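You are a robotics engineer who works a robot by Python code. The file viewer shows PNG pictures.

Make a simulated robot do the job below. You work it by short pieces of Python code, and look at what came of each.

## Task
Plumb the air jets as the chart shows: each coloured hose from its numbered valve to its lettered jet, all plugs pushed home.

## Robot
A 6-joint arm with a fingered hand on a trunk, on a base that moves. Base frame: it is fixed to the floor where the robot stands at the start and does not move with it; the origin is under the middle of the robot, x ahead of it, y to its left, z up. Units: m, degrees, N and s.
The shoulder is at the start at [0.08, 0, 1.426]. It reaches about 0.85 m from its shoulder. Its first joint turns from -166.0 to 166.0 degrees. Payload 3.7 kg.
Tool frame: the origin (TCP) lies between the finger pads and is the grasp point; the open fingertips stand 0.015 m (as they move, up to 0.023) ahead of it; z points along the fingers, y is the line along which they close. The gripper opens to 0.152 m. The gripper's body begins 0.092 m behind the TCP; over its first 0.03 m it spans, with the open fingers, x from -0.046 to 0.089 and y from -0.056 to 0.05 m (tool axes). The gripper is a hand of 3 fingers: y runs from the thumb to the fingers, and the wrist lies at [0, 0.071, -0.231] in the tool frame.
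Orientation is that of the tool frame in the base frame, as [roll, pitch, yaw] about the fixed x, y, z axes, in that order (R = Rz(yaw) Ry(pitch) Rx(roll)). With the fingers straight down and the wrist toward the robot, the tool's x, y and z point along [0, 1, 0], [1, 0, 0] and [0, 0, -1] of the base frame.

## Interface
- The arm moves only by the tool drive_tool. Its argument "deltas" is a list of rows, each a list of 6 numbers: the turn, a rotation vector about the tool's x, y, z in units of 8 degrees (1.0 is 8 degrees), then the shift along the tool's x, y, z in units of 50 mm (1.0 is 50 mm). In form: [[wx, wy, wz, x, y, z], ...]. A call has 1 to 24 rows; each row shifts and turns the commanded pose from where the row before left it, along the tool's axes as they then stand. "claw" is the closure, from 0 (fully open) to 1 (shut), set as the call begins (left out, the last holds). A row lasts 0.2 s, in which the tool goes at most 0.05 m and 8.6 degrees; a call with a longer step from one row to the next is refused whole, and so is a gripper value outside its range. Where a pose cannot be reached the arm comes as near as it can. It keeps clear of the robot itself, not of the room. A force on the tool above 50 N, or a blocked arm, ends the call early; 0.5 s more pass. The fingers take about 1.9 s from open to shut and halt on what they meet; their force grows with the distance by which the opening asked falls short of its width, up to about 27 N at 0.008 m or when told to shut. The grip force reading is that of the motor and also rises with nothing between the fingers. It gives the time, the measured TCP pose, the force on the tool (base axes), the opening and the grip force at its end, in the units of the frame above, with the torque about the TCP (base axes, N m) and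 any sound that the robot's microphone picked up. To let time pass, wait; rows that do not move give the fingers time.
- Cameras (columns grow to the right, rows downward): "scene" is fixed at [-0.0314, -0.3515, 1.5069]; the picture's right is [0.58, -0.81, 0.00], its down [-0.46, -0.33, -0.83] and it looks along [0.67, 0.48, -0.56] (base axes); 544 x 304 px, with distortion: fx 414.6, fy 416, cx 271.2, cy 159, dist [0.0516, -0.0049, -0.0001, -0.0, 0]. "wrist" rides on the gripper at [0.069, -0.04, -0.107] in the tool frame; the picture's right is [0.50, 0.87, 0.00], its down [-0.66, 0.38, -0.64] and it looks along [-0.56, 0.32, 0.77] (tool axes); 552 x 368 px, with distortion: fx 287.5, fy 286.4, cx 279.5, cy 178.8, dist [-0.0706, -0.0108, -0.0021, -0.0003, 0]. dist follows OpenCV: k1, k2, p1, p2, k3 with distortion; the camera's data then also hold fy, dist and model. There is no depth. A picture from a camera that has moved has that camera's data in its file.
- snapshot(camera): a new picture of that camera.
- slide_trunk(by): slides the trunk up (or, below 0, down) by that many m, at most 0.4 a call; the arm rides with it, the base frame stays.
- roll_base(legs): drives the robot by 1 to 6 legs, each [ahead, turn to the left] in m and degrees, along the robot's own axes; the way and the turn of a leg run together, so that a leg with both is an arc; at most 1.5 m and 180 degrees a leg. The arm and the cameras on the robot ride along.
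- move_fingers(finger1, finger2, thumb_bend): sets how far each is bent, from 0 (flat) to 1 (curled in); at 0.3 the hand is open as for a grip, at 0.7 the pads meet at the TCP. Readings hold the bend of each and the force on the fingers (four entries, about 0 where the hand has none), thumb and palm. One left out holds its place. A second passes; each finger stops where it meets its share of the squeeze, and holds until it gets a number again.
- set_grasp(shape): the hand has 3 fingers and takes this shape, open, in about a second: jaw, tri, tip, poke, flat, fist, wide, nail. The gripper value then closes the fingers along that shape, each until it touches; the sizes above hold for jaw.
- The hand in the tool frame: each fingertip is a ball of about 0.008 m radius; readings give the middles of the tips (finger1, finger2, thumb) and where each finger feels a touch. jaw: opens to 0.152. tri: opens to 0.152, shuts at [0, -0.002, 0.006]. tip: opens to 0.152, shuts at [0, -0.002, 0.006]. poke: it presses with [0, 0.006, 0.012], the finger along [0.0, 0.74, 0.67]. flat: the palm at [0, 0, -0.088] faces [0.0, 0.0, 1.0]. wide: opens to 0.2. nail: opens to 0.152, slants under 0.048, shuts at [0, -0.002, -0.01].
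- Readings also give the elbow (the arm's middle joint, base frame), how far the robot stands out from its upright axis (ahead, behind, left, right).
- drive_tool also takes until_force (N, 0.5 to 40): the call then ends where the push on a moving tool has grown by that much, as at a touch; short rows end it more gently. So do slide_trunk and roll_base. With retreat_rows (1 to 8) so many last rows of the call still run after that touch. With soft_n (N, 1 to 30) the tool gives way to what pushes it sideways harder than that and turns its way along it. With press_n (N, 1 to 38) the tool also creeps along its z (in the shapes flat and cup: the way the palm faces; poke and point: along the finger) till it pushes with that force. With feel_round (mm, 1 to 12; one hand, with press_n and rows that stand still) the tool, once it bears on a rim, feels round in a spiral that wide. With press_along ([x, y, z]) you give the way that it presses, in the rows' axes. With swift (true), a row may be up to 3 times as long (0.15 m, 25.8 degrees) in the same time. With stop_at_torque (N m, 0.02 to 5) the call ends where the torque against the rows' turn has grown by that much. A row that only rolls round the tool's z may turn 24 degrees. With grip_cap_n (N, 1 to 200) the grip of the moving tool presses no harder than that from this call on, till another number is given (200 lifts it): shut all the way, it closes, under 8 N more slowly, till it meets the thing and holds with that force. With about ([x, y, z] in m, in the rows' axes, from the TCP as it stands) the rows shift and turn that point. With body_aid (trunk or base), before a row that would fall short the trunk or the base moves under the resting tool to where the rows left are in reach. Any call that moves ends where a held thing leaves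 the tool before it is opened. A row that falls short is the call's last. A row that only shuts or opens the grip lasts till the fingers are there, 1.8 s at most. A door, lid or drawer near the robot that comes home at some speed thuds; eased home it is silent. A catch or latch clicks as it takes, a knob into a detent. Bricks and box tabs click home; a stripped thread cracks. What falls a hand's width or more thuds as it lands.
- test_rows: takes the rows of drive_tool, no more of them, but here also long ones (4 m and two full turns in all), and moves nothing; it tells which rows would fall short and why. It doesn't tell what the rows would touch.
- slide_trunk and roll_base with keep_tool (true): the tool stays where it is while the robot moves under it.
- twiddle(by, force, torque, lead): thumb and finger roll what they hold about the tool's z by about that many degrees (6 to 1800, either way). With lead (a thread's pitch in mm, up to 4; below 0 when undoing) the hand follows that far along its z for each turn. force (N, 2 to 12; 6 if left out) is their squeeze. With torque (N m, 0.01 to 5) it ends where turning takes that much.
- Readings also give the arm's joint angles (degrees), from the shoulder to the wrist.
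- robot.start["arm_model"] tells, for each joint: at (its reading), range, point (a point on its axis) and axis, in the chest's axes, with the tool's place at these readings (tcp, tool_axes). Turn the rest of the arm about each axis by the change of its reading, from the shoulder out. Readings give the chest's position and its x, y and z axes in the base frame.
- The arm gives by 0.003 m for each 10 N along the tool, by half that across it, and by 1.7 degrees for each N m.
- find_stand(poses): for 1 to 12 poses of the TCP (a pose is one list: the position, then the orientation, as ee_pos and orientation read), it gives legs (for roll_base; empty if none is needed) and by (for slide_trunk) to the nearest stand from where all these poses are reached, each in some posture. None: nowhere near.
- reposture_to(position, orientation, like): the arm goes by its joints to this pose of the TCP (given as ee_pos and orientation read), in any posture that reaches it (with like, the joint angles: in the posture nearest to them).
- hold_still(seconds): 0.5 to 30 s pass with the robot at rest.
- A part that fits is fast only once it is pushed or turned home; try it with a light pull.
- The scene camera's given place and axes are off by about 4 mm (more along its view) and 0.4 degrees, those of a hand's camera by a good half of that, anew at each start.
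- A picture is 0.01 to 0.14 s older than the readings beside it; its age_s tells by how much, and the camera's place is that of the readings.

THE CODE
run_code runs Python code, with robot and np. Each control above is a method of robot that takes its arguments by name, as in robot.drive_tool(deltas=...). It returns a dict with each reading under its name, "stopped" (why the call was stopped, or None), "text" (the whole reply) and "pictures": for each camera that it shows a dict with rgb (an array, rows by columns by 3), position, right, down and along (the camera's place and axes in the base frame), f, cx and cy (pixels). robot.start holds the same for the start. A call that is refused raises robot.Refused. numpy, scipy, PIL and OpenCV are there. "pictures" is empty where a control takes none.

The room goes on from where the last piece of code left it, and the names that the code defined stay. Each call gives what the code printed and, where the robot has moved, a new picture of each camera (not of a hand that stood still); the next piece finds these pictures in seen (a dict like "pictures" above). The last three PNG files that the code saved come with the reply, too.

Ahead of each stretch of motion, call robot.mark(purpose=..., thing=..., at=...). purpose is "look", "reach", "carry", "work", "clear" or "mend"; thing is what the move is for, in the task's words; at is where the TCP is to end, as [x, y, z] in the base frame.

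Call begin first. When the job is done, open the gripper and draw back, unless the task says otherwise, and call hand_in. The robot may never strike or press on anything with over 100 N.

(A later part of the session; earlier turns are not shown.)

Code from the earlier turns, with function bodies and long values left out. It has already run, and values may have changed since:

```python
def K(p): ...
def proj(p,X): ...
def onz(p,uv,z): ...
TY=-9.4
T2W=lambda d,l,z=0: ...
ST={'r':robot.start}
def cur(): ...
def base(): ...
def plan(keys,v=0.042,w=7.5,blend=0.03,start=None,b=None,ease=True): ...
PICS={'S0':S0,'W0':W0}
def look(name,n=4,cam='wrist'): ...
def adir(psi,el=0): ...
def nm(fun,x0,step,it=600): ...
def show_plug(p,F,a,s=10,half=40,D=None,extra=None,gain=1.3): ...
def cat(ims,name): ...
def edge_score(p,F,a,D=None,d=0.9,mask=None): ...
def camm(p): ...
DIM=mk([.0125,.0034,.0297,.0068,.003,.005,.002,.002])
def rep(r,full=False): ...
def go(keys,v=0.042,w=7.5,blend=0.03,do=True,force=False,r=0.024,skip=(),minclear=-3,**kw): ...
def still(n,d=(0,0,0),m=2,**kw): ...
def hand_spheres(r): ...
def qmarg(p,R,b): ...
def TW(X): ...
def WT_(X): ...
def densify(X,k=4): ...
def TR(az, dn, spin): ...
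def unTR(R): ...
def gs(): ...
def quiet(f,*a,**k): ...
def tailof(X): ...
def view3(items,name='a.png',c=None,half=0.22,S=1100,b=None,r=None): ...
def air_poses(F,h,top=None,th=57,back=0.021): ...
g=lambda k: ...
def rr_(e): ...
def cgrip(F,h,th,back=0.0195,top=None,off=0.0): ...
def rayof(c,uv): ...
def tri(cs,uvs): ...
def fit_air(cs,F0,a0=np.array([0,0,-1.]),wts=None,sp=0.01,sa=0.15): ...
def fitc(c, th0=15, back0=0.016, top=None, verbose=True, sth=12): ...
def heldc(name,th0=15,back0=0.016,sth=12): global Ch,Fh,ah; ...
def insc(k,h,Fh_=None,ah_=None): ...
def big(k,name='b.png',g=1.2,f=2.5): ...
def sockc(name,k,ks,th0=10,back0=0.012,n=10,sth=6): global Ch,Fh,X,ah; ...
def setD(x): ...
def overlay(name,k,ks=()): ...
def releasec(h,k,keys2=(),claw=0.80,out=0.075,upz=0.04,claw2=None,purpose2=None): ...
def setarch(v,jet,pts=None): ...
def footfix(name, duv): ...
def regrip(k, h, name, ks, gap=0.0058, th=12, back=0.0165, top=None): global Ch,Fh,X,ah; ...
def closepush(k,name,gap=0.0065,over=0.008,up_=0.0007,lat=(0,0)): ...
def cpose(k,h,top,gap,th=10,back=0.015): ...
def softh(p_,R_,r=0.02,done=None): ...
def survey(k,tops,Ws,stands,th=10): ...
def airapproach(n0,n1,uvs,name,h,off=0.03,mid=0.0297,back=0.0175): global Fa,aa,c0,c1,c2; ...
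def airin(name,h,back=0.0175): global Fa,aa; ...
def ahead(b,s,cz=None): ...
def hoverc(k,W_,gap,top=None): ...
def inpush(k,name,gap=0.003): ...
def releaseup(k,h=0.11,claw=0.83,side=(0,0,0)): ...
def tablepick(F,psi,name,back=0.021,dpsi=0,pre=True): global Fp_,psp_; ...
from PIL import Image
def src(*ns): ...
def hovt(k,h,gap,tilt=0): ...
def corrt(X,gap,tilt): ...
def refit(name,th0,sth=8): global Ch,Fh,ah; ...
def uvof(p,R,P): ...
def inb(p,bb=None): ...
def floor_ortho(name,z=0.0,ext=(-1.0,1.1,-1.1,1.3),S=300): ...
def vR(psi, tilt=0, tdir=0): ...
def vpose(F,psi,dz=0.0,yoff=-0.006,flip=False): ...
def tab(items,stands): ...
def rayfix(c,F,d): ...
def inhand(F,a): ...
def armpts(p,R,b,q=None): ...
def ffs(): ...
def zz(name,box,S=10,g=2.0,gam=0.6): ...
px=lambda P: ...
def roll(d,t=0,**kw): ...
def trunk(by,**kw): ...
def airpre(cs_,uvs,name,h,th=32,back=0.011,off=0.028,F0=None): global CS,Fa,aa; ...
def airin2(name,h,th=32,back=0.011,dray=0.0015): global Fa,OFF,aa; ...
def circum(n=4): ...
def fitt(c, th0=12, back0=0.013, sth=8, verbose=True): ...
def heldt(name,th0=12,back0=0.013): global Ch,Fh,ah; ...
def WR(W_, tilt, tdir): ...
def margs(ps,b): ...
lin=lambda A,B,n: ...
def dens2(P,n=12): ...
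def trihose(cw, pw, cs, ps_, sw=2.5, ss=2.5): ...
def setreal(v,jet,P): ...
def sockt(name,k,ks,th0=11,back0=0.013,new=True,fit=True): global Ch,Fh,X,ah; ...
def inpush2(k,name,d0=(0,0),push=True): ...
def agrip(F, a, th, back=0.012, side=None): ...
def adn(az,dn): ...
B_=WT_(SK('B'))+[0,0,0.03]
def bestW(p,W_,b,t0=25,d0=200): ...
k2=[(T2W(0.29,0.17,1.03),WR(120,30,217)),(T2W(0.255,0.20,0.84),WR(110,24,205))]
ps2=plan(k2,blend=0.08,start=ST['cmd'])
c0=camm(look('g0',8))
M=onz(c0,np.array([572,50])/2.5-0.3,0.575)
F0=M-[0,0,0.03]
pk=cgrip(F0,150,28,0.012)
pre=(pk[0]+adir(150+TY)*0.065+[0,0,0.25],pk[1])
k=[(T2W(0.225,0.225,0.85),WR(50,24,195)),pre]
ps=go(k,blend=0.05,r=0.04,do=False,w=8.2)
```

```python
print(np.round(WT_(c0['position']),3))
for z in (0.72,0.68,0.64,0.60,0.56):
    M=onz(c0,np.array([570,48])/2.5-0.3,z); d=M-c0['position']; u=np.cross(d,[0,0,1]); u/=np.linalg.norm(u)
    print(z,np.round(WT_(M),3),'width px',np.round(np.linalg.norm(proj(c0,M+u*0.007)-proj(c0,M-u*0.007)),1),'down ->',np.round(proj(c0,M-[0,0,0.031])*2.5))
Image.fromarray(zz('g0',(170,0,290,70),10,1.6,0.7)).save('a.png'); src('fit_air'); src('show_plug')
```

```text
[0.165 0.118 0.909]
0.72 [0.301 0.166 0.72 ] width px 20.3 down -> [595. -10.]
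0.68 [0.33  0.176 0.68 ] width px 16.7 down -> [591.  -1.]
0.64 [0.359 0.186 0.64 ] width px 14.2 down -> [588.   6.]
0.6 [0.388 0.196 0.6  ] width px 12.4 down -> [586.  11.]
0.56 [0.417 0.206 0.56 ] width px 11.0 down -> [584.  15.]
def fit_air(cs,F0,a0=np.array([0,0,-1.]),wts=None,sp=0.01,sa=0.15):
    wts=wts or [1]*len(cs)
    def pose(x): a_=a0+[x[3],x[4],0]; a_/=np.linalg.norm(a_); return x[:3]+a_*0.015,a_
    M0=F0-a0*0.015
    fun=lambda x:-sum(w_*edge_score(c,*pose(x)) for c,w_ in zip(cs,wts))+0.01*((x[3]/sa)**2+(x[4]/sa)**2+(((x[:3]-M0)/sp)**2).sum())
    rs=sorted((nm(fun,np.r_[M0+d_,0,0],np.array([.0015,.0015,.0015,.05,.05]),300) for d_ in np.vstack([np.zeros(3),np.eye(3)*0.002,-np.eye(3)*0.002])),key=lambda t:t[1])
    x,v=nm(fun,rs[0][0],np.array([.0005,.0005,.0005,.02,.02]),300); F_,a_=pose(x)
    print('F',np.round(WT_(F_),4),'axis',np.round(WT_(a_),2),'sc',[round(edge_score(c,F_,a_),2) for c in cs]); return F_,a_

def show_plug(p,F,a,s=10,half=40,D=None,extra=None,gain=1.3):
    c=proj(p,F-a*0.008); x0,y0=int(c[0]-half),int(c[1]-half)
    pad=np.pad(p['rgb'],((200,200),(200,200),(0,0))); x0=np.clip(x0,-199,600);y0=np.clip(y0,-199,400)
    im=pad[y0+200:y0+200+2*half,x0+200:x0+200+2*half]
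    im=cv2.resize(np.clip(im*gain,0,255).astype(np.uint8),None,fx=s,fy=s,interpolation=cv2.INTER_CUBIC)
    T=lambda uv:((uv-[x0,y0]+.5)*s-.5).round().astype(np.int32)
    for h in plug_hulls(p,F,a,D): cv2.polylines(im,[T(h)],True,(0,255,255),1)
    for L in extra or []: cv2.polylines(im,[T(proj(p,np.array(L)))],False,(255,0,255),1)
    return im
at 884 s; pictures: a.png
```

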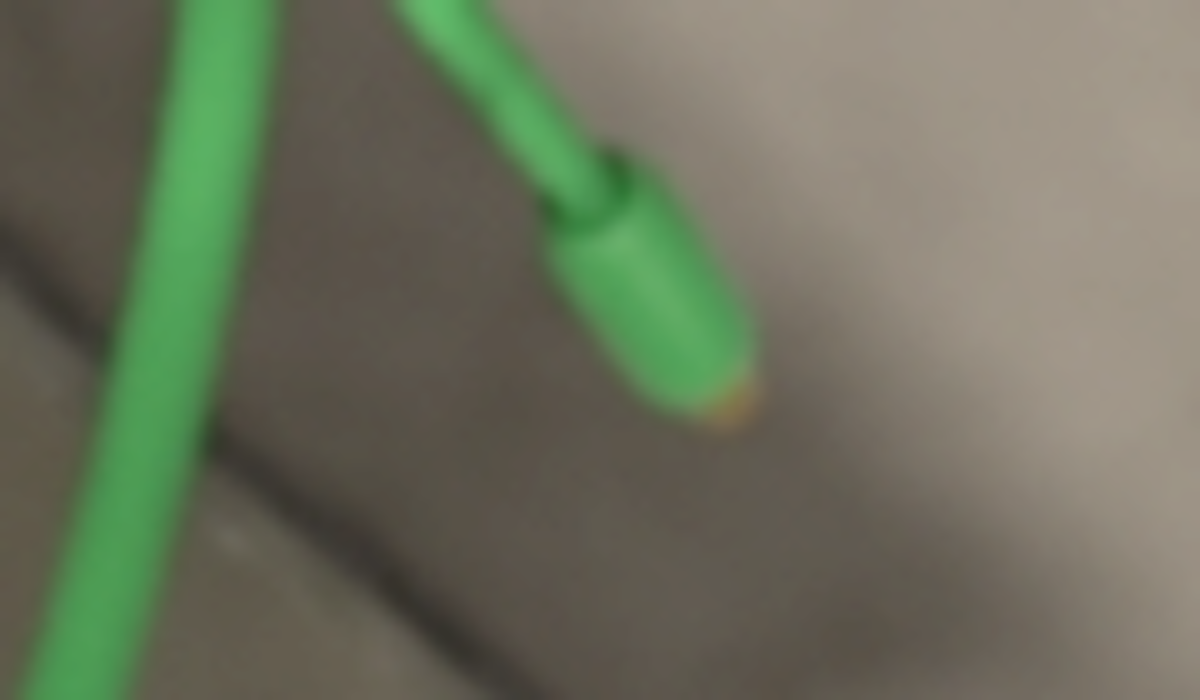

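```python
rep(robot.hold_still(seconds=6)); c0=camm(look('g1',8)); cat([zz('g0',(170,0,290,70),6,1.6,0.7),zz('g1',(170,0,290,70),6,1.6,0.7)],'a.png')
```

```text
t 889.8 pos [0.2821, 0.1536, 0.8416] ori [177.7, 24.0, -169.7] F [-0.6, 0.2, 0.2] ff [0.0, 0.1, 0.0, 0.0] chz 1.472 stop  ['mean force: [-0.1, -0.01, -0.01]']
at 890 s; pictures: scene, wrist, a.png
```

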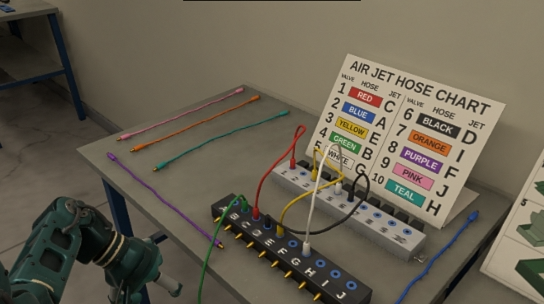

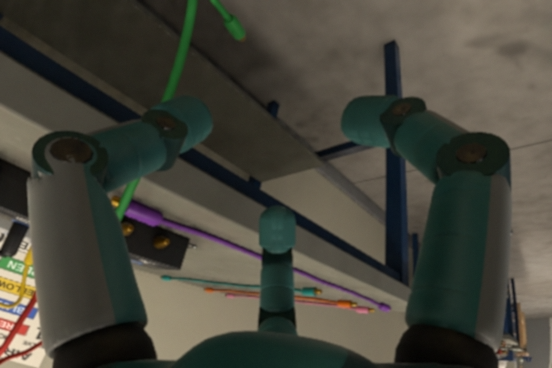

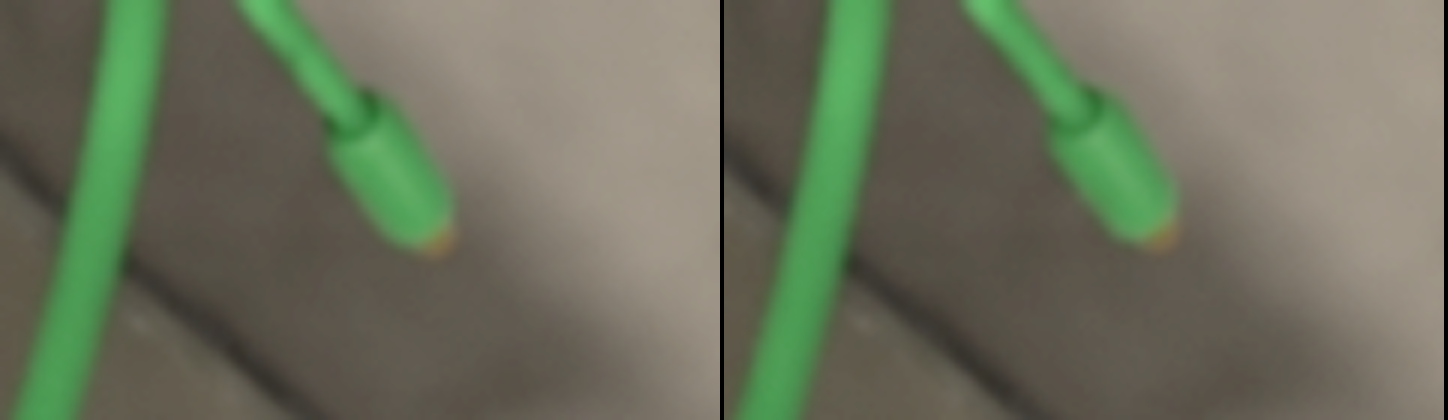

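```python
cs=camm(look('s0',8,cam='scene')); big('s0','b.png',g=1.3); big('g1','a.png')
def fit_any(cs_,M0,a0,sp=0.02,sa=0.4,wts=None):
    wts=wts or [1]*len(cs_); a0=a0/np.linalg.norm(a0); u=np.cross(a0,[0.3,0.2,1.]); u/=np.linalg.norm(u); v_=np.cross(a0,u)
    def pose(x): a_=a0+u*x[3]+v_*x[4]; a_/=np.linalg.norm(a_); return x[:3]+a_*0.015,a_
    fun=lambda x:-sum(w_*edge_score(c,*pose(x)) for c,w_ in zip(cs_,wts))+0.01*((x[3]/sa)**2+(x[4]/sa)**2+(((x[:3]-M0)/sp)**2).sum())
    rs=sorted((nm(fun,np.r_[M0+d_,0,0],np.array([.0015,.0015,.0015,.08,.08]),300) for d_ in np.vstack([np.zeros(3),np.eye(3)*0.002,-np.eye(3)*0.002])),key=lambda t:t[1])
    x,v=nm(fun,rs[0][0],np.array([.0005,.0005,.0005,.02,.02]),300); F_,a_=pose(x); at=WT_(a_)
    print('F',np.round(WT_(F_),4),'az %.0f dn %.0f'%(np.degrees(np.arctan2(at[1],at[0])),-np.degrees(np.arcsin(at[2]))),'sc',[round(edge_score(c,F_,a_),2) for c in cs_]); return F_,a_
M=onz(c0,np.array([588,70])/2.5-0.3,0.65)
Fa,aa=fit_any([c0],M,adn(25,15)); Image.fromarray(show_plug(c0,Fa,aa,s=8,half=35)).save('c.png')
```

```text
F [0.3676 0.2043 0.633 ] az 51 dn 34 sc [np.float64(1.7)]
at 890 s; pictures: b.png, a.png, c.png
```

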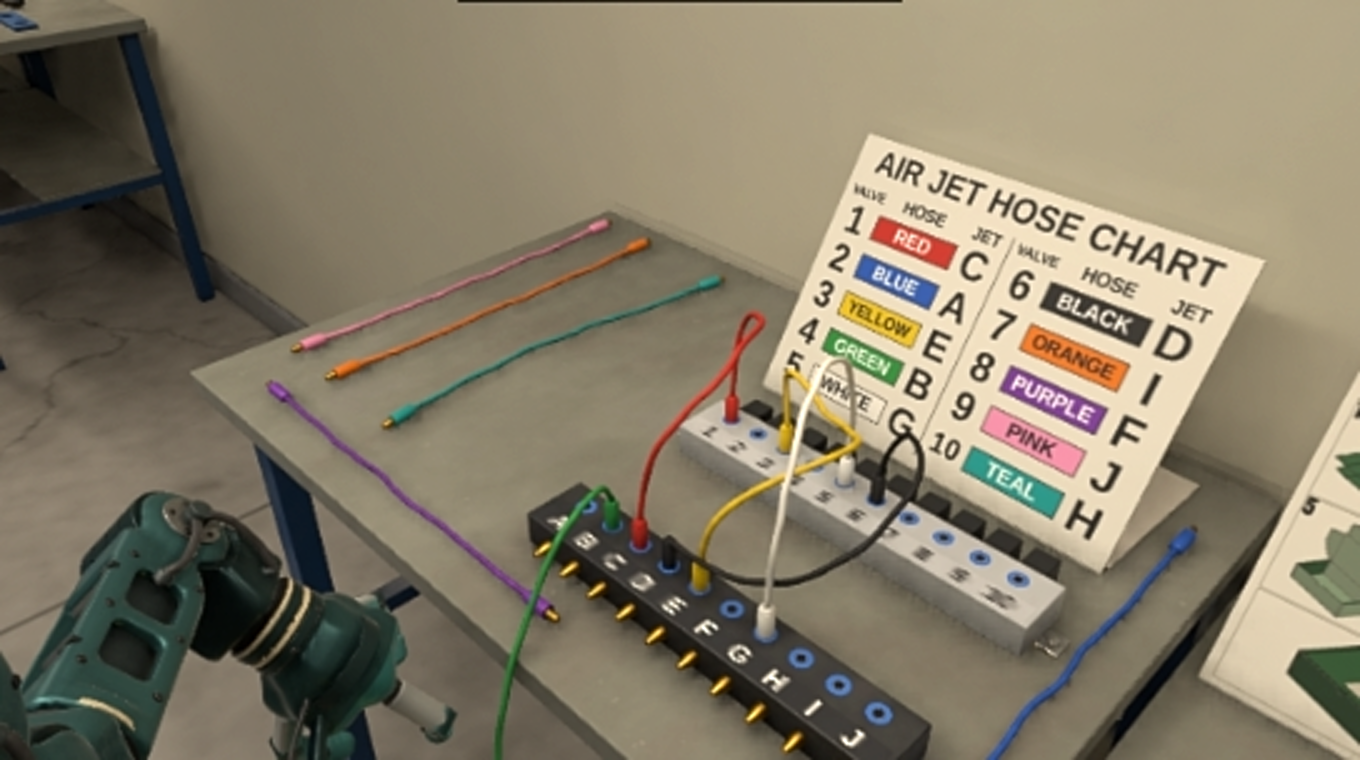

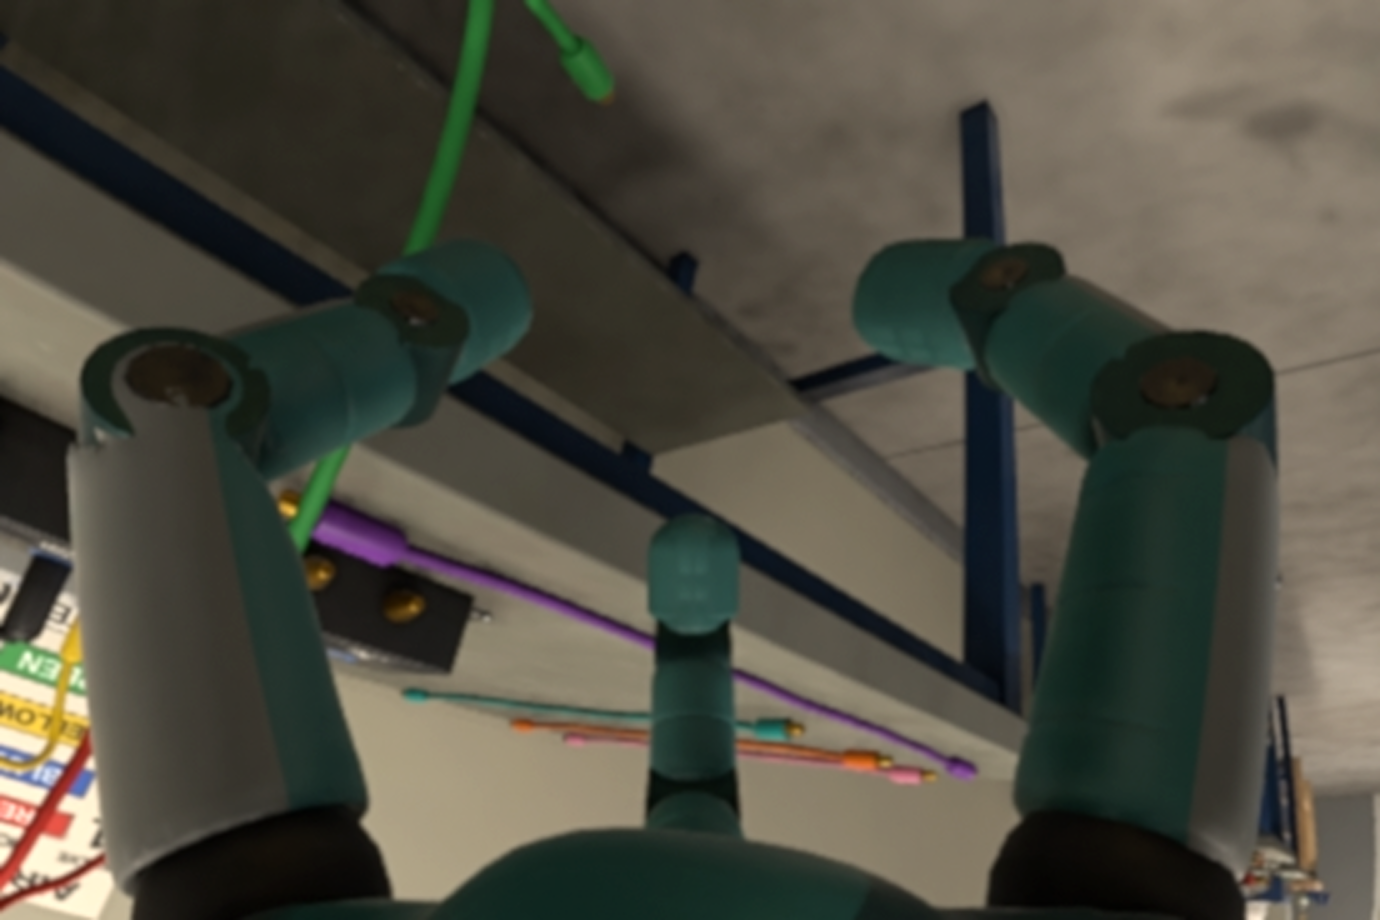

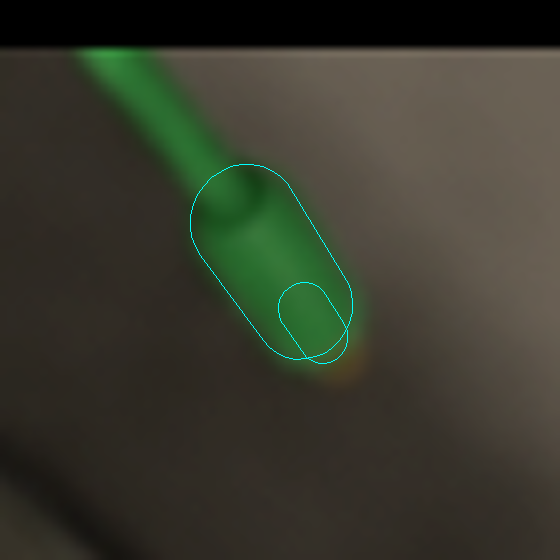

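```python
print(np.round(trihose(c0,[(482,0),(465,110),(440,190),(420,250),(330,480),(300,540)],cs,[(500,760),(503,700),(515,655),(532,610),(545,570),(565,530)]),3)[::4])
b0=base()
for th in (20,28):
    pk=agrip(Fa,aa,th,side=np.array([0,0,-1.])); print(th,np.round(WT_(pk[0]),3),unTR(pk[1]))
    for ds in (0,-0.06,-0.12,-0.18):
        print(ds,[(cz,int(qmarg(pk[0],pk[1],ahead(b0,ds,cz))[0])) for cz in (1.3,1.25,1.2,1.15,1.1,1.05,1.0,0.95,0.9)])
```

```text
[[0.308 0.146 0.747]
 [0.316 0.151 0.749]
 [0.32  0.154 0.76 ]
 [0.323 0.156 0.774]
 [0.329 0.16  0.785]
 [0.337 0.164 0.811]
 [0.361 0.172 0.847]
 [0.372 0.175 0.856]]
20 [0.364 0.2   0.639] [  50.9   13.8 -180. ]
0 [(1.3, 24), (1.25, 16), (1.2, 12), (1.15, 9), (1.1, 9), (1.05, 10), (1.0, 12), (0.95, 11), (0.9, 0)]
-0.06 [(1.3, -99), (1.25, 26), (1.2, 20), (1.15, 18), (1.1, 17), (1.05, 18), (1.0, 21), (0.95, 15), (0.9, 4)]
-0.12 [(1.3, -99), (1.25, 20), (1.2, 32), (1.15, 28), (1.1, 27), (1.05, 28), (1.0, 29), (0.95, 19), (0.9, 9)]
-0.18 [(1.3, -99), (1.25, -99), (1.2, 24), (1.15, 40), (1.1, 38), (1.05, 38), (1.0, 34), (0.95, 25), (0.9, 16)]
28 [0.364 0.2   0.64 ] [  50.9    5.8 -180. ]
0 [(1.3, -99), (1.25, 18), (1.2, 12), (1.15, 9), (1.1, 7), (1.05, 7), (1.0, 9), (0.95, 12), (0.9, 7)]
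-0.06 [(1.3, -99), (1.25, 29), (1.2, 21), (1.15, 17), (1.1, 15), (1.05, 15), (1.0, 17), (0.95, 20), (0.9, 17)]
-0.12 [(1.3, -99), (1.25, -99), (1.2, 32), (1.15, 27), (1.1, 25), (1.05, 25), (1.0, 26), (0.95, 29), (0.9, 21)]
-0.18 [(1.3, -99), (1.25, -99), (1.2, -99), (1.15, 40), (1.1, 36), (1.05, 35), (1.0, 36), (0.95, 36), (0.9, 27)]
at 890 s; pictures: none, as the robot has not moved
```

```python
pk=agrip(Fa,aa,24,side=np.array([0,0,-1.]))
k=[(T2W(0.26,0.26,0.80),TR(40,35,180))]
ps=go(k,r=0.04,do=False); print([int(qmarg(p,R,base())[0]) for p,R in ps])
robot.mark(purpose='mend',thing='green hose plug',at=[float(x) for x in pk[0]])
go(k,r=0.04,claw=0.78)
c1=camm(look('g2',8)); big('g2','a.png',g=1.5); print(proj(c1,Fa)*2.5)
```

```text
rows 12 margin 27 maxstep 5 minJ6 51 end [ -3.  -5.  71.  -3. -51.   9.] | every row is in reach | {'table': (39, 'f2')}
[16, 14, 13, 12, 11, 10, 10, 10, 10, 10, 10, 11, 11]
rows 12 margin 27 maxstep 5 minJ6 51 end [ -3.  -5.  71.  -3. -51.   9.] | every row is in reach | {'table': (39, 'f2')}
t 892.7 pos [0.2974, 0.2141, 0.8017] ori [124.8, -0.1, 120.5] F [0.1, -0.4, 0.1] ff [0.0, 0.0, 0.1, 0.0] chz 1.472 stop  []
[293.3567 287.7946]
at 893 s; pictures: scene, wrist, a.png
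```

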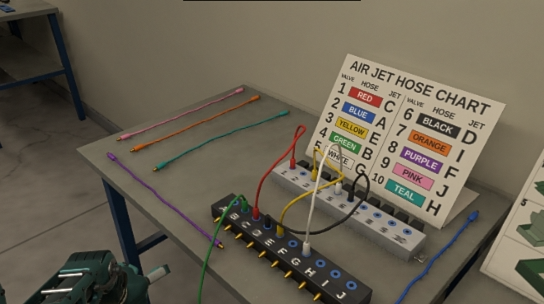

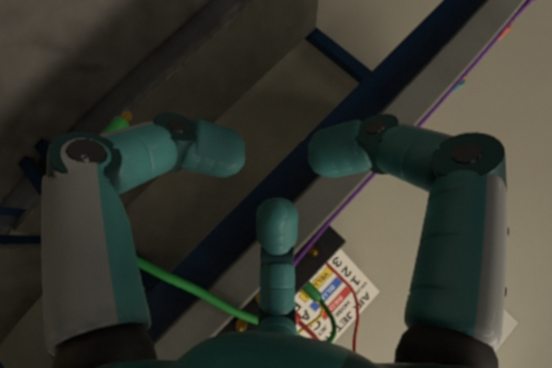

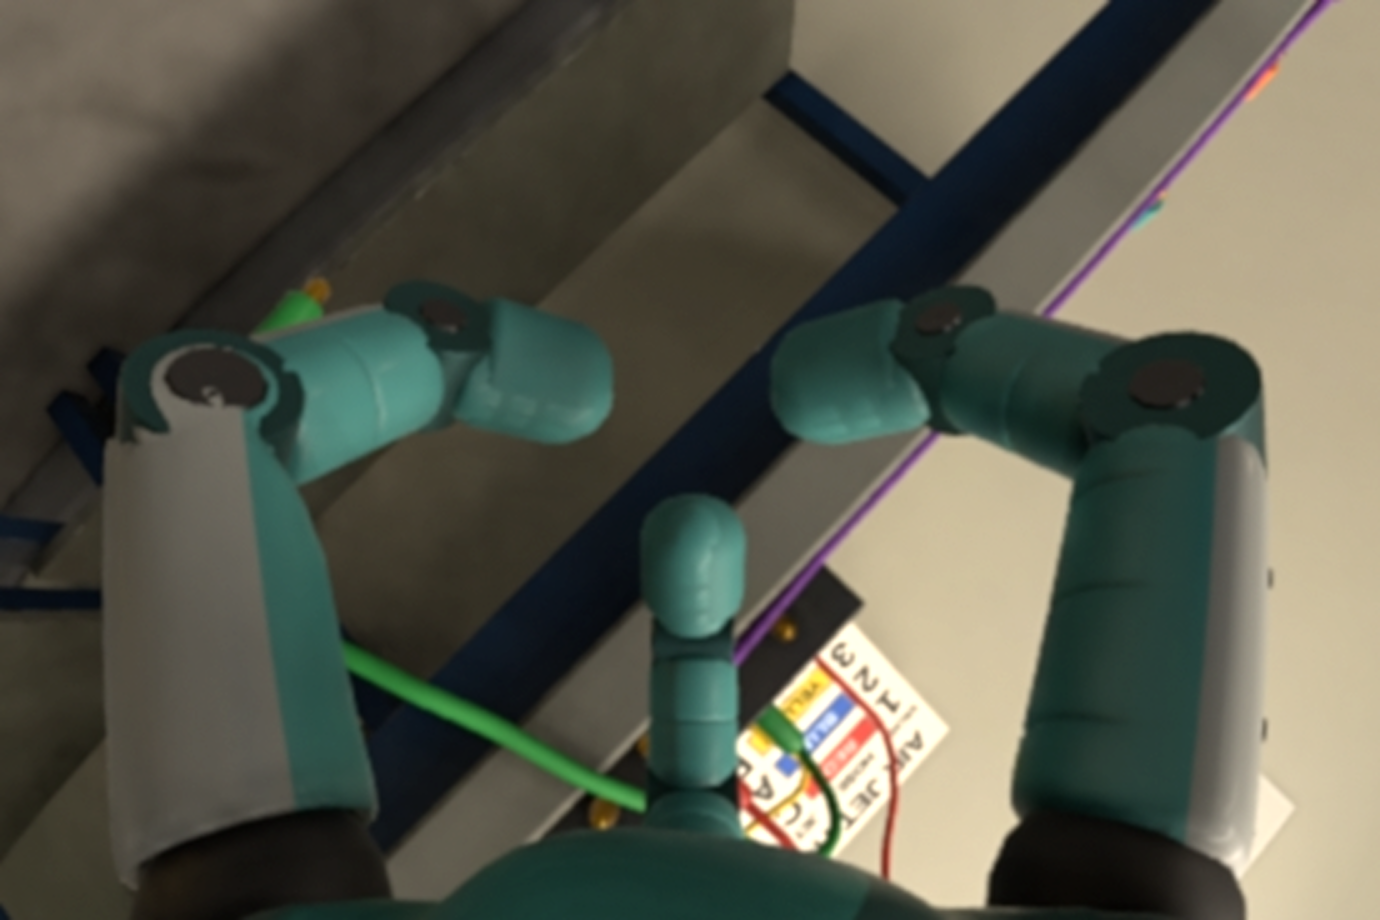

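```python
Tt=tri([c0,c1],[np.array([608,98])/2.5-0.3,np.array([320,288])/2.5-0.3]); print('tip',np.round(WT_(Tt),4))
trunk(-0.22)
c2=camm(look('g3',8)); big('g3','a.png',g=1.8); print(proj(c2,Tt)*2.5)
```

```text
tip [0.3628 0.2114 0.6432]
t 895.8 pos [0.2966, 0.2111, 0.5804] ori [125.1, 0.1, 120.6] F [0.3, 0.9, -1.0] ff [0.0, 0.0, 0.0, 0.0] chz 1.2543 stop  []
[751.0394 727.6412]
at 896 s; pictures: scene, wrist, a.png
```

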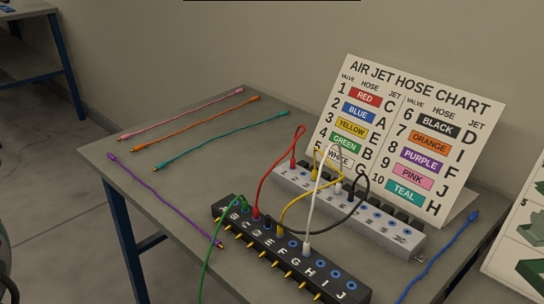

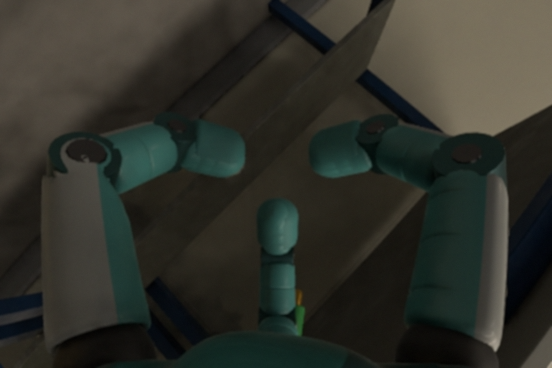

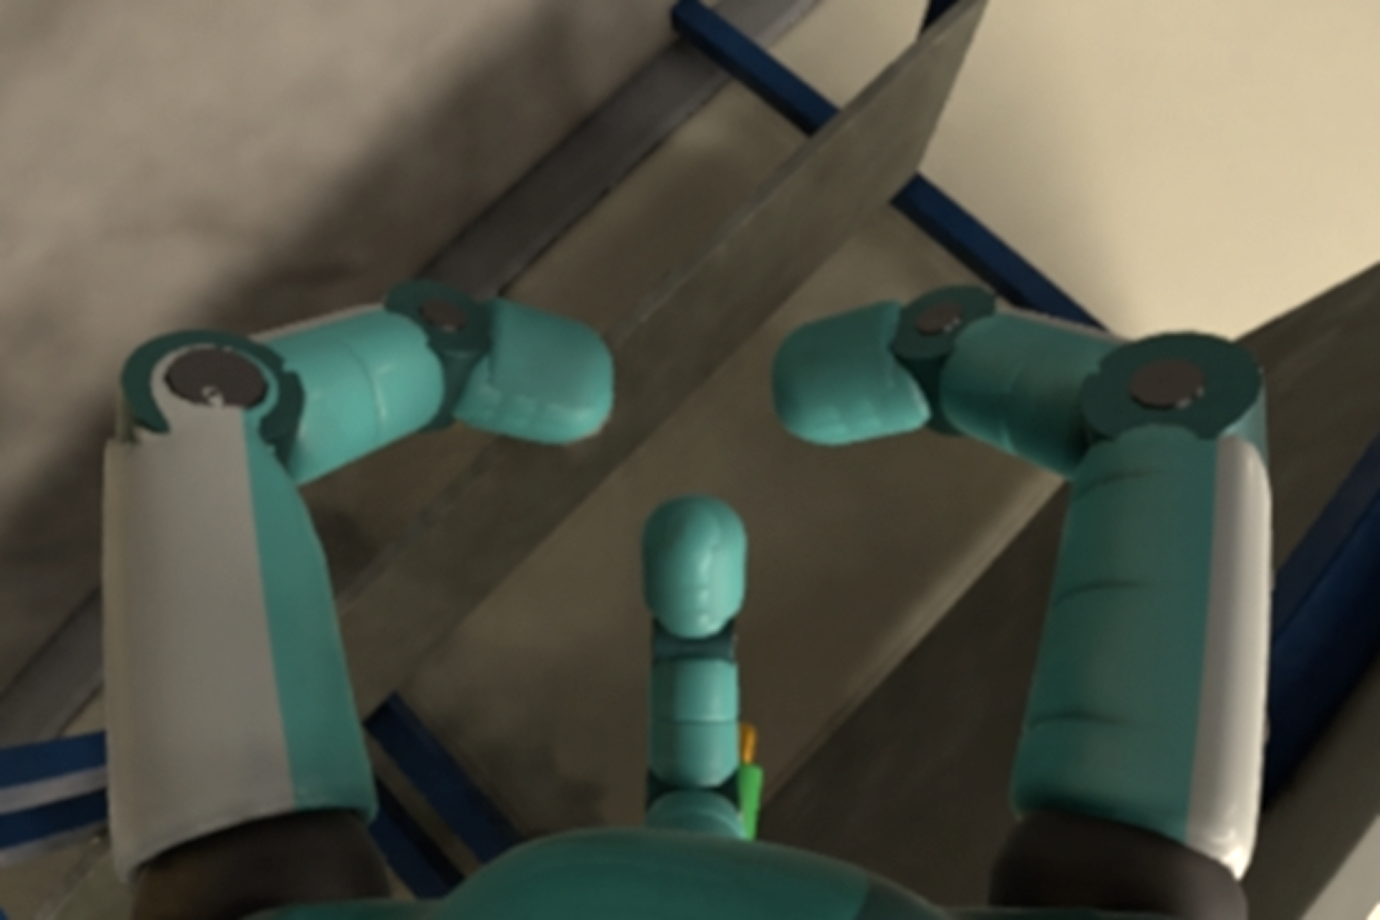

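```python
uv=lambda x,y:np.array([x,y])/2.5-0.3
print('shelf corner',np.round(WT_(tri([c1,c2],[uv(788,70),uv(918,172)])),3))
obs=[(c0,DIM['lb'],uv(607,97)),(c1,DIM['lb'],uv(320,287)),(c2,DIM['lb'],uv(745,727)),(c0,-DIM['L'],uv(569,47)),(c2,0,uv(741,769)),(c1,0,uv(303,304))]
def f(x):
    a_=adn(x[3],x[4]); return np.concatenate([proj(c,x[:3]+a_*s_)-u for c,s_,u in obs])
from scipy.optimize import least_squares
r=least_squares(f,np.r_[Fa,50,30]); Fa=r.x[:3]; aa=adn(*r.x[3:]); print(np.round(WT_(Fa),4),r.x[3:],np.round(r.fun,1))
cat([show_plug(c,Fa,aa,s=6,half=35,gain=2) for c in (c0,c1,c2)],'a.png')
pk=agrip(Fa,aa,26,back=0.011,side=np.array([0,0,-1.])); print(np.round(WT_(pk[0]),3),unTR(pk[1]),qmarg(pk[0],pk[1],base()))
```

```text
shelf corner [0.964 0.776 0.408]
[0.3578 0.2018 0.6483] [55.5741 29.1855] [-0.5  1.5 -1.7  0.1  1.4 -0.7  0.2  0.4  0.4 -1.2 -2.2  1.9]
[0.355 0.197 0.654] [ 55.6   3.2 180. ] (np.float64(18.710834884307666), array([ 41.4199,   0.3462,  55.4905,  61.3632, -40.7563, -95.2221]))
at 896 s; pictures: a.png
```

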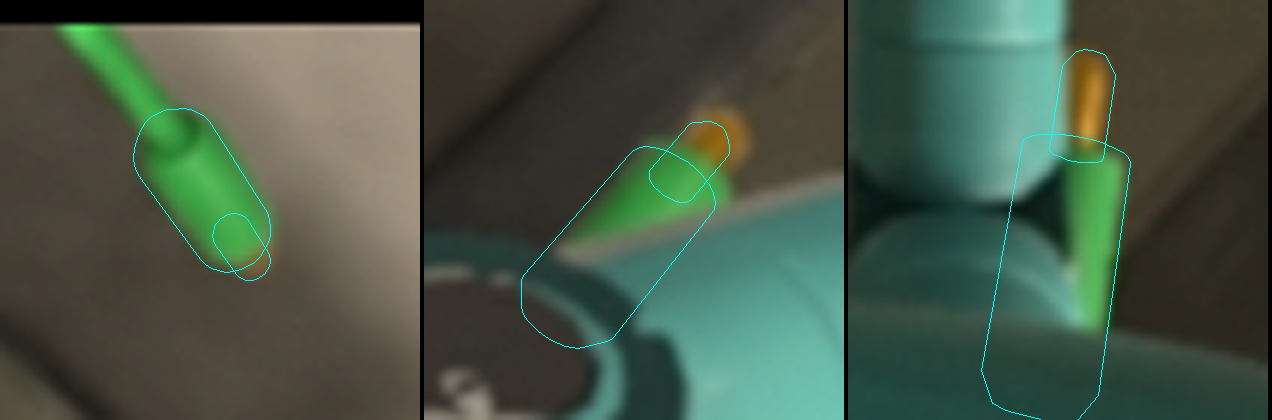

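```python
DN=np.array([0,0,-1.])
pk=agrip(Fa,aa,30,back=0.011,side=DN); uu=np.array([0,0,1.])-aa*aa[2]; uu/=np.linalg.norm(uu)
Jt=Fa-aa*DIM['L']; HP=densify(np.array([WT_(Fa+aa*0.013),WT_(Jt),WT_(Jt-aa*0.05),(0.303,0.135,0.715),(0.308,0.146,0.747),(0.337,0.164,0.811)]),4); HPw=TW(HP)
def hd_(p,R,P,r=0.026):
    N_,C_,Rr_=hand_spheres(r); C_=p+C_@R.T; D=np.linalg.norm(C_[:,None]-P[None],axis=2)-Rr_[:,None]; i,j=np.unravel_index(D.argmin(),D.shape); return round(D[i,j]*1e3),N_[i]
k=[(T2W(0.305,0.20,0.565),TR(52,12,180)),(pk[0]-uu*0.065,pk[1]),(pk[0]-uu*0.03,pk[1])]
ps=go(k,r=0.026,do=False,blend=0.03,v=0.03,w=6); print([int(qmarg(p,R,base())[0]) for p,R in ps]); print([hd_(p,R,HPw) for p,R in ps]); print(hd_(pk[0],pk[1],HPw))
```

```text
unreachable at [0.3461 0.1315 0.5804] | would fall short: row 6, 7 (row 6: the arm is stretched; short by 0.005 m and 1.0 degrees; another posture of the arm reaches the last pose; with body_aid the robot looks for a place from which the rows are in reach) | {}
[11, 10, 10, 12, 16, 21, -99, -99, -99, 17]
[(61, 'f2'), (56, 'f2'), (49, 'f2'), (48, 'f2'), (52, 'f2'), (56, 'f2'), (54, 'f2'), (51, 'f2'), (30, 'f1'), (22, 'f1')]
(15, 'f1')
at 896 s; pictures: scene, wrist
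```

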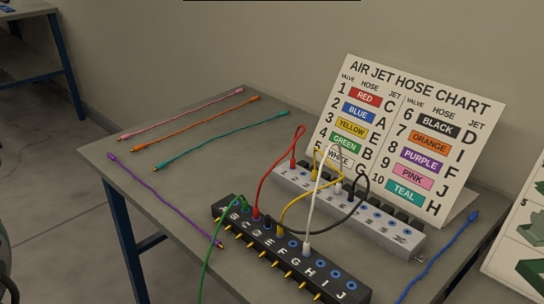

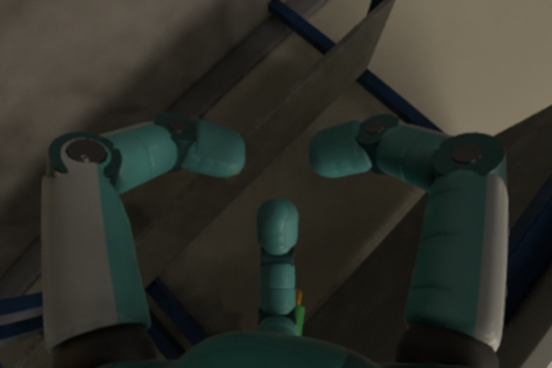

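```python
k=[(T2W(0.305,0.205,0.59),TR(52,14,180)),(pk[0]-uu*0.045,TR(55,2,180)),(pk[0]-uu*0.028,pk[1])]
ps=go(k,r=0.026,do=False,blend=0.03,v=0.03,w=5); print([int(qmarg(p,R,base())[0]) for p,R in ps]); cl=[hd_(p,R,HPw) for p,R in ps]; print(cl)
if min(c[0] for c in cl)>12:
    go(k,r=0.026,blend=0.03,v=0.03,w=5)
    c3=camm(look('g4',8)); F3,a3=fit_any([c3],Fa-aa*0.015,aa,sp=0.006,sa=0.2); big('g4','a.png',g=1.8); Image.fromarray(show_plug(c3,F3,a3,s=6,half=55,gain=2)).save('b.png')
```

```text
rows 10 margin 28 maxstep 22 minJ6 28 end [  45.    8.   31.   84.  -40. -125.] | every row is in reach | {}
[11, 10, 9, 9, 10, 12, 14, 18, 21, 18, 19]
[(61, 'f2'), (55, 'f2'), (46, 'f2'), (39, 'f2'), (34, 'f2'), (32, 'f2'), (33, 'f2'), (32, 'f2'), (33, 'f2'), (27, 'f1'), (21, 'f2')]
rows 10 margin 28 maxstep 22 minJ6 28 end [  45.    8.   31.   84.  -40. -125.] | every row is in reach | {}
t 898.9 pos [0.3717, 0.13, 0.6303] ori [89.0, 0.0, 136.1] F [-0.1, -0.3, -0.3] ff [0.1, 0.0, 0.1, 0.0] chz 1.2517 stop  []
F [0.3588 0.2048 0.6506] az 53 dn 28 sc [np.float64(1.68)]
at 899 s; pictures: scene, wrist, a.png, b.png
```

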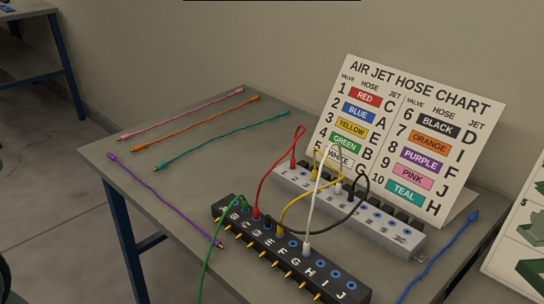

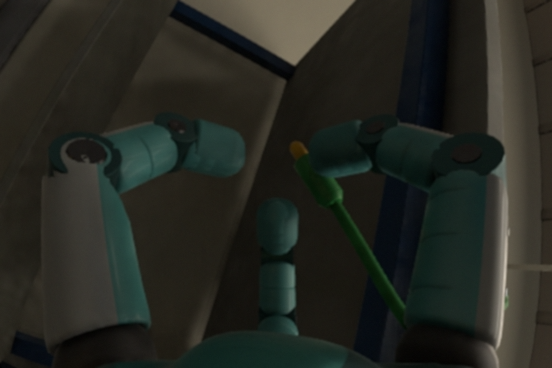

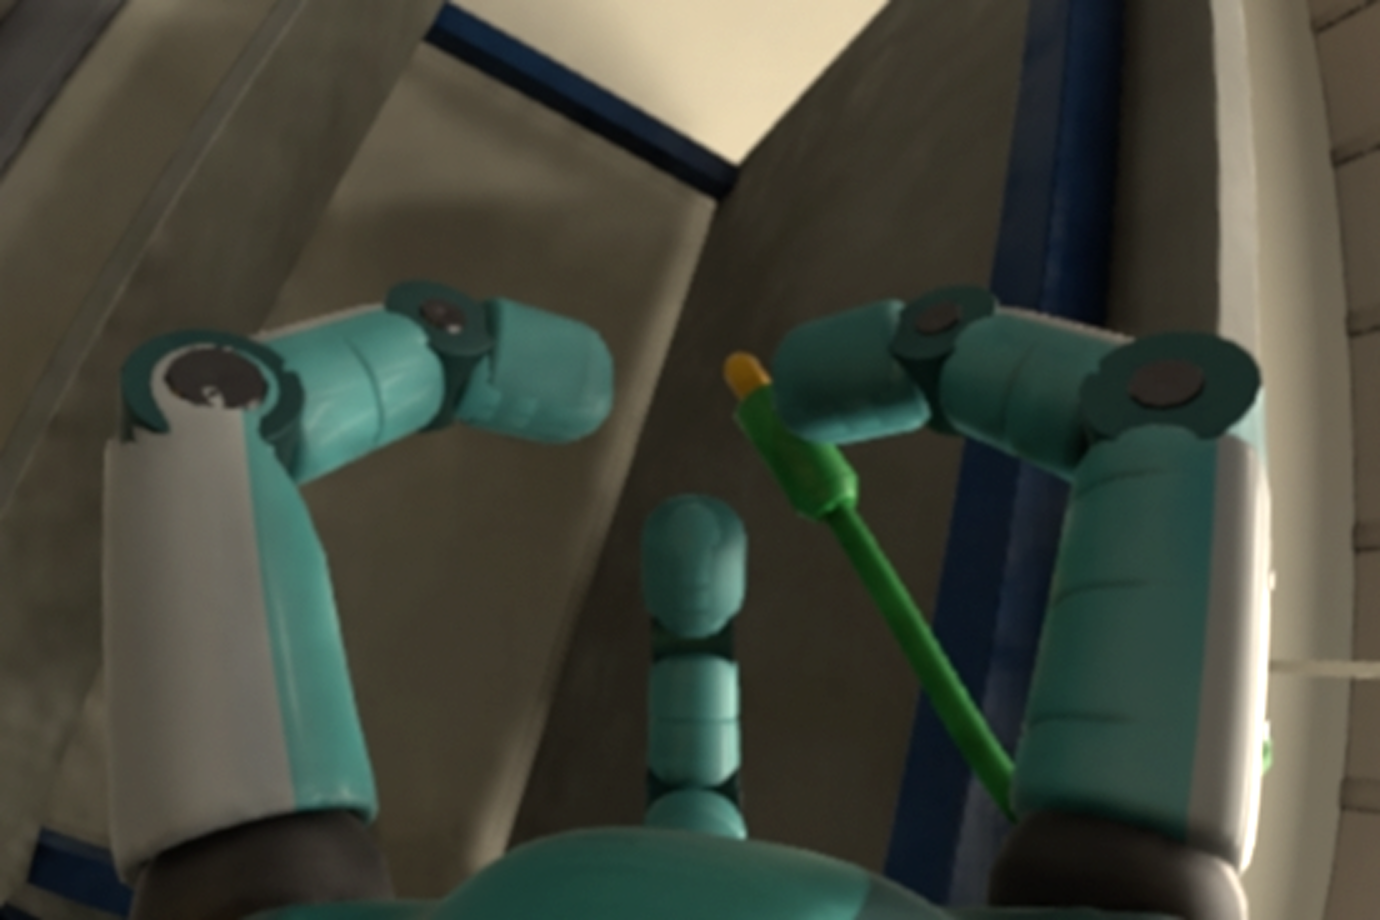

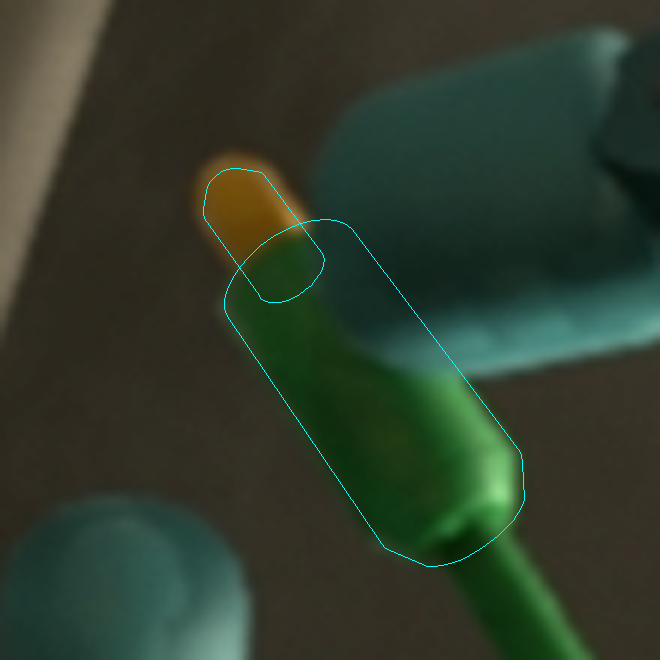

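```python
def airinA(name,th,side,back=0.011,dray=0.0015):
    global Fa,aa,OFF
    pk=agrip(Fa,aa,th,back,side); go([pk[:2]],v=0.012,r=0.026)
    c3=camm(look(name,8)); F3,a3=fit_any([c3],Fa-aa*0.015,aa,sp=0.005,sa=0.15); Fa,aa=rayfix(c3,F3,dray),a3; bk,off=inhand(Fa,aa); pe,Re=cur(); OFF=Re@off-aa*(back-bk); print('to move',np.round(WT_(OFF)*1e3,1))
    cat([show_plug(c3,F3,a3,s=5,half=55,gain=2),show_plug(c3,pe+Re@pk[2],Re@pk[3],s=5,half=55,gain=2)],'a.png')
F4,a4=fit_any([c0,c3],F3-a3*0.015,a3,sp=0.005,sa=0.15,wts=[0.4,1]); Fa=(F4+rayfix(c3,F3,0.0015))/2; aa=(a4+a3)/np.linalg.norm(a4+a3)
airinA('g5',30,DN)
```

```text
F [0.3568 0.2035 0.6491] az 53 dn 31 sc [np.float64(1.39), np.float64(1.62)]
rows 4 margin 36 maxstep 7 minJ6 37 end [  40.    0.   52.   72.  -37. -102.] | every row is in reach | {}
t 900.2 pos [0.3823, 0.1411, 0.6553] ori [89.3, 0.0, 133.8] F [0.6, -0.5, -0.1] ff [0.0, 0.0, 0.0, 0.0] chz 1.2517 stop  []
F [0.362  0.2045 0.6501] az 55 dn 31 sc [np.float64(1.77)]
back 12.5 off [-5.8  2.1  1.6] [ 0.03 -0.53  0.85]
to move [ 6.3 -1.2  1.4]
at 900 s; pictures: scene, wrist, a.png
```

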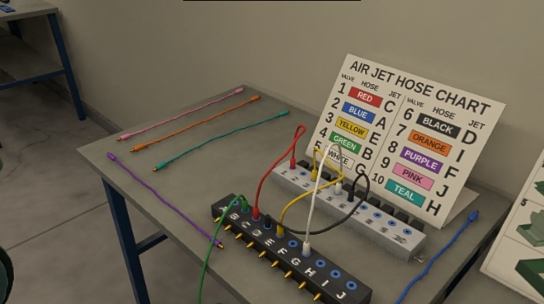

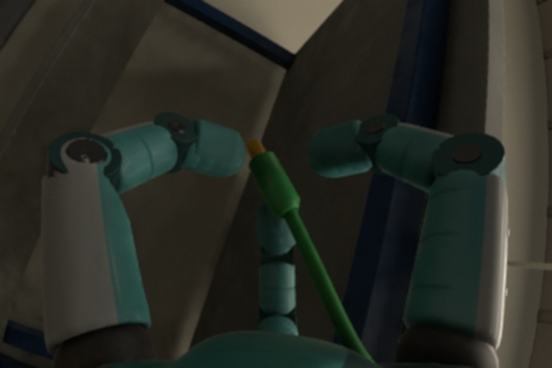

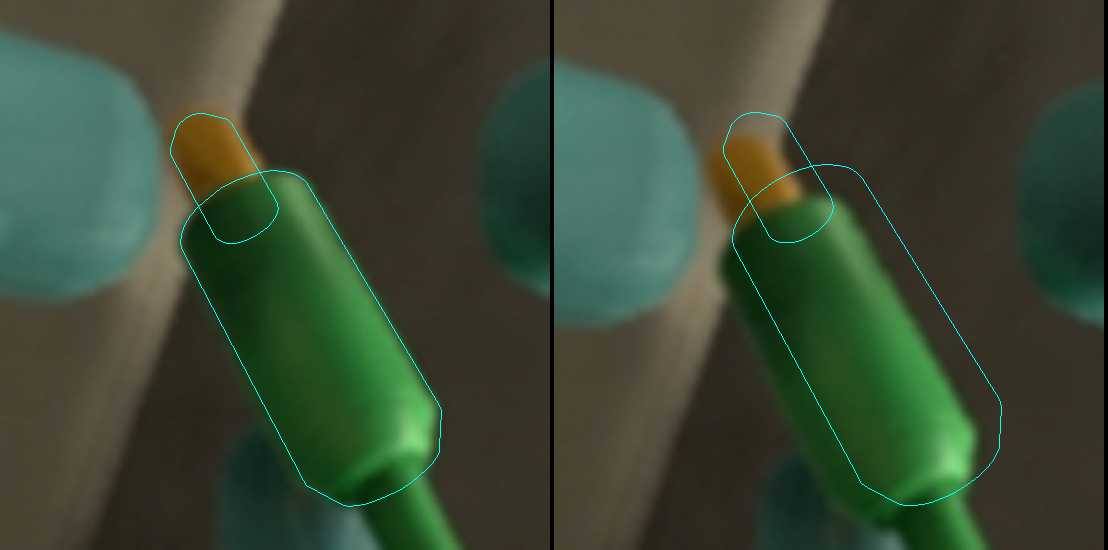

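```python
c4=camm(PICS['g5']); F5,a5=fit_any([c3,c4],Fa-aa*0.015,aa,sp=0.005,sa=0.15); inhand(F5,a5); F6,a6=fit_any([c0,c3,c4],Fa-aa*0.015,aa,sp=0.005,sa=0.15,wts=[.4,1,1]); inhand(F6,a6)
```

```text
F [0.3559 0.2028 0.6486] az 51 dn 27 sc [np.float64(1.55), np.float64(1.6)]
back 8.1 off [-0.5 -2.5 -1.3] [-0.04 -0.46  0.89]
F [0.3569 0.2031 0.6488] az 52 dn 29 sc [np.float64(1.4), np.float64(1.5), np.float64(1.62)]
back 8.9 off [-1.2 -1.7 -1. ] [-0.01 -0.49  0.87]
at 900 s; pictures: none, as the robot has not moved
```

```python
Fm=0.7*F6+0.3*Fa; am=a6*0.6+aa*0.4; am/=np.linalg.norm(am); bk,off=inhand(Fm,am); pe,Re=cur(); OFF=Re@off-am*(0.0115-bk); print(np.round(OFF*1e3,1))
still(7,OFF,claw=1.0,grip_cap_n=10); gs(); print(ffs())
heldt('g6')
```

```text
back 10.0 off [-2.6 -0.5 -0.3] [ 0.   -0.51  0.86]
[ 0.7 -3.   0.2]
t 901.8 pos [0.3818, 0.1379, 0.6567] ori [89.2, 0.0, 133.7] F [-0.1, -0.1, 0.0] ff [8.1, 7.8, 4.7, 0.0] chz 1.2517 stop  ['mean force: [-0.04, 0.13, 0.19]']
[8.1, 7.8, 4.7] [[10.7, 7.1, -11.0], [-10.6, 5.5, -11.2], [0.6, -15.2, -11.1]] [[6.3, 3.9, -10.9], [-4.7, 2.1, -11.6], [0.9, -9.4, -4.9]]
[8.1, 7.8, 4.7]
centre [ 1.6 -1.9 -9.1] back 9.3 theta 10.7 ntilt -2.5 off 0.5 0.8 sc 1.42 tip [ 0.9 -6.2 17.9]
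at 902 s; pictures: scene, wrist, a.png
```

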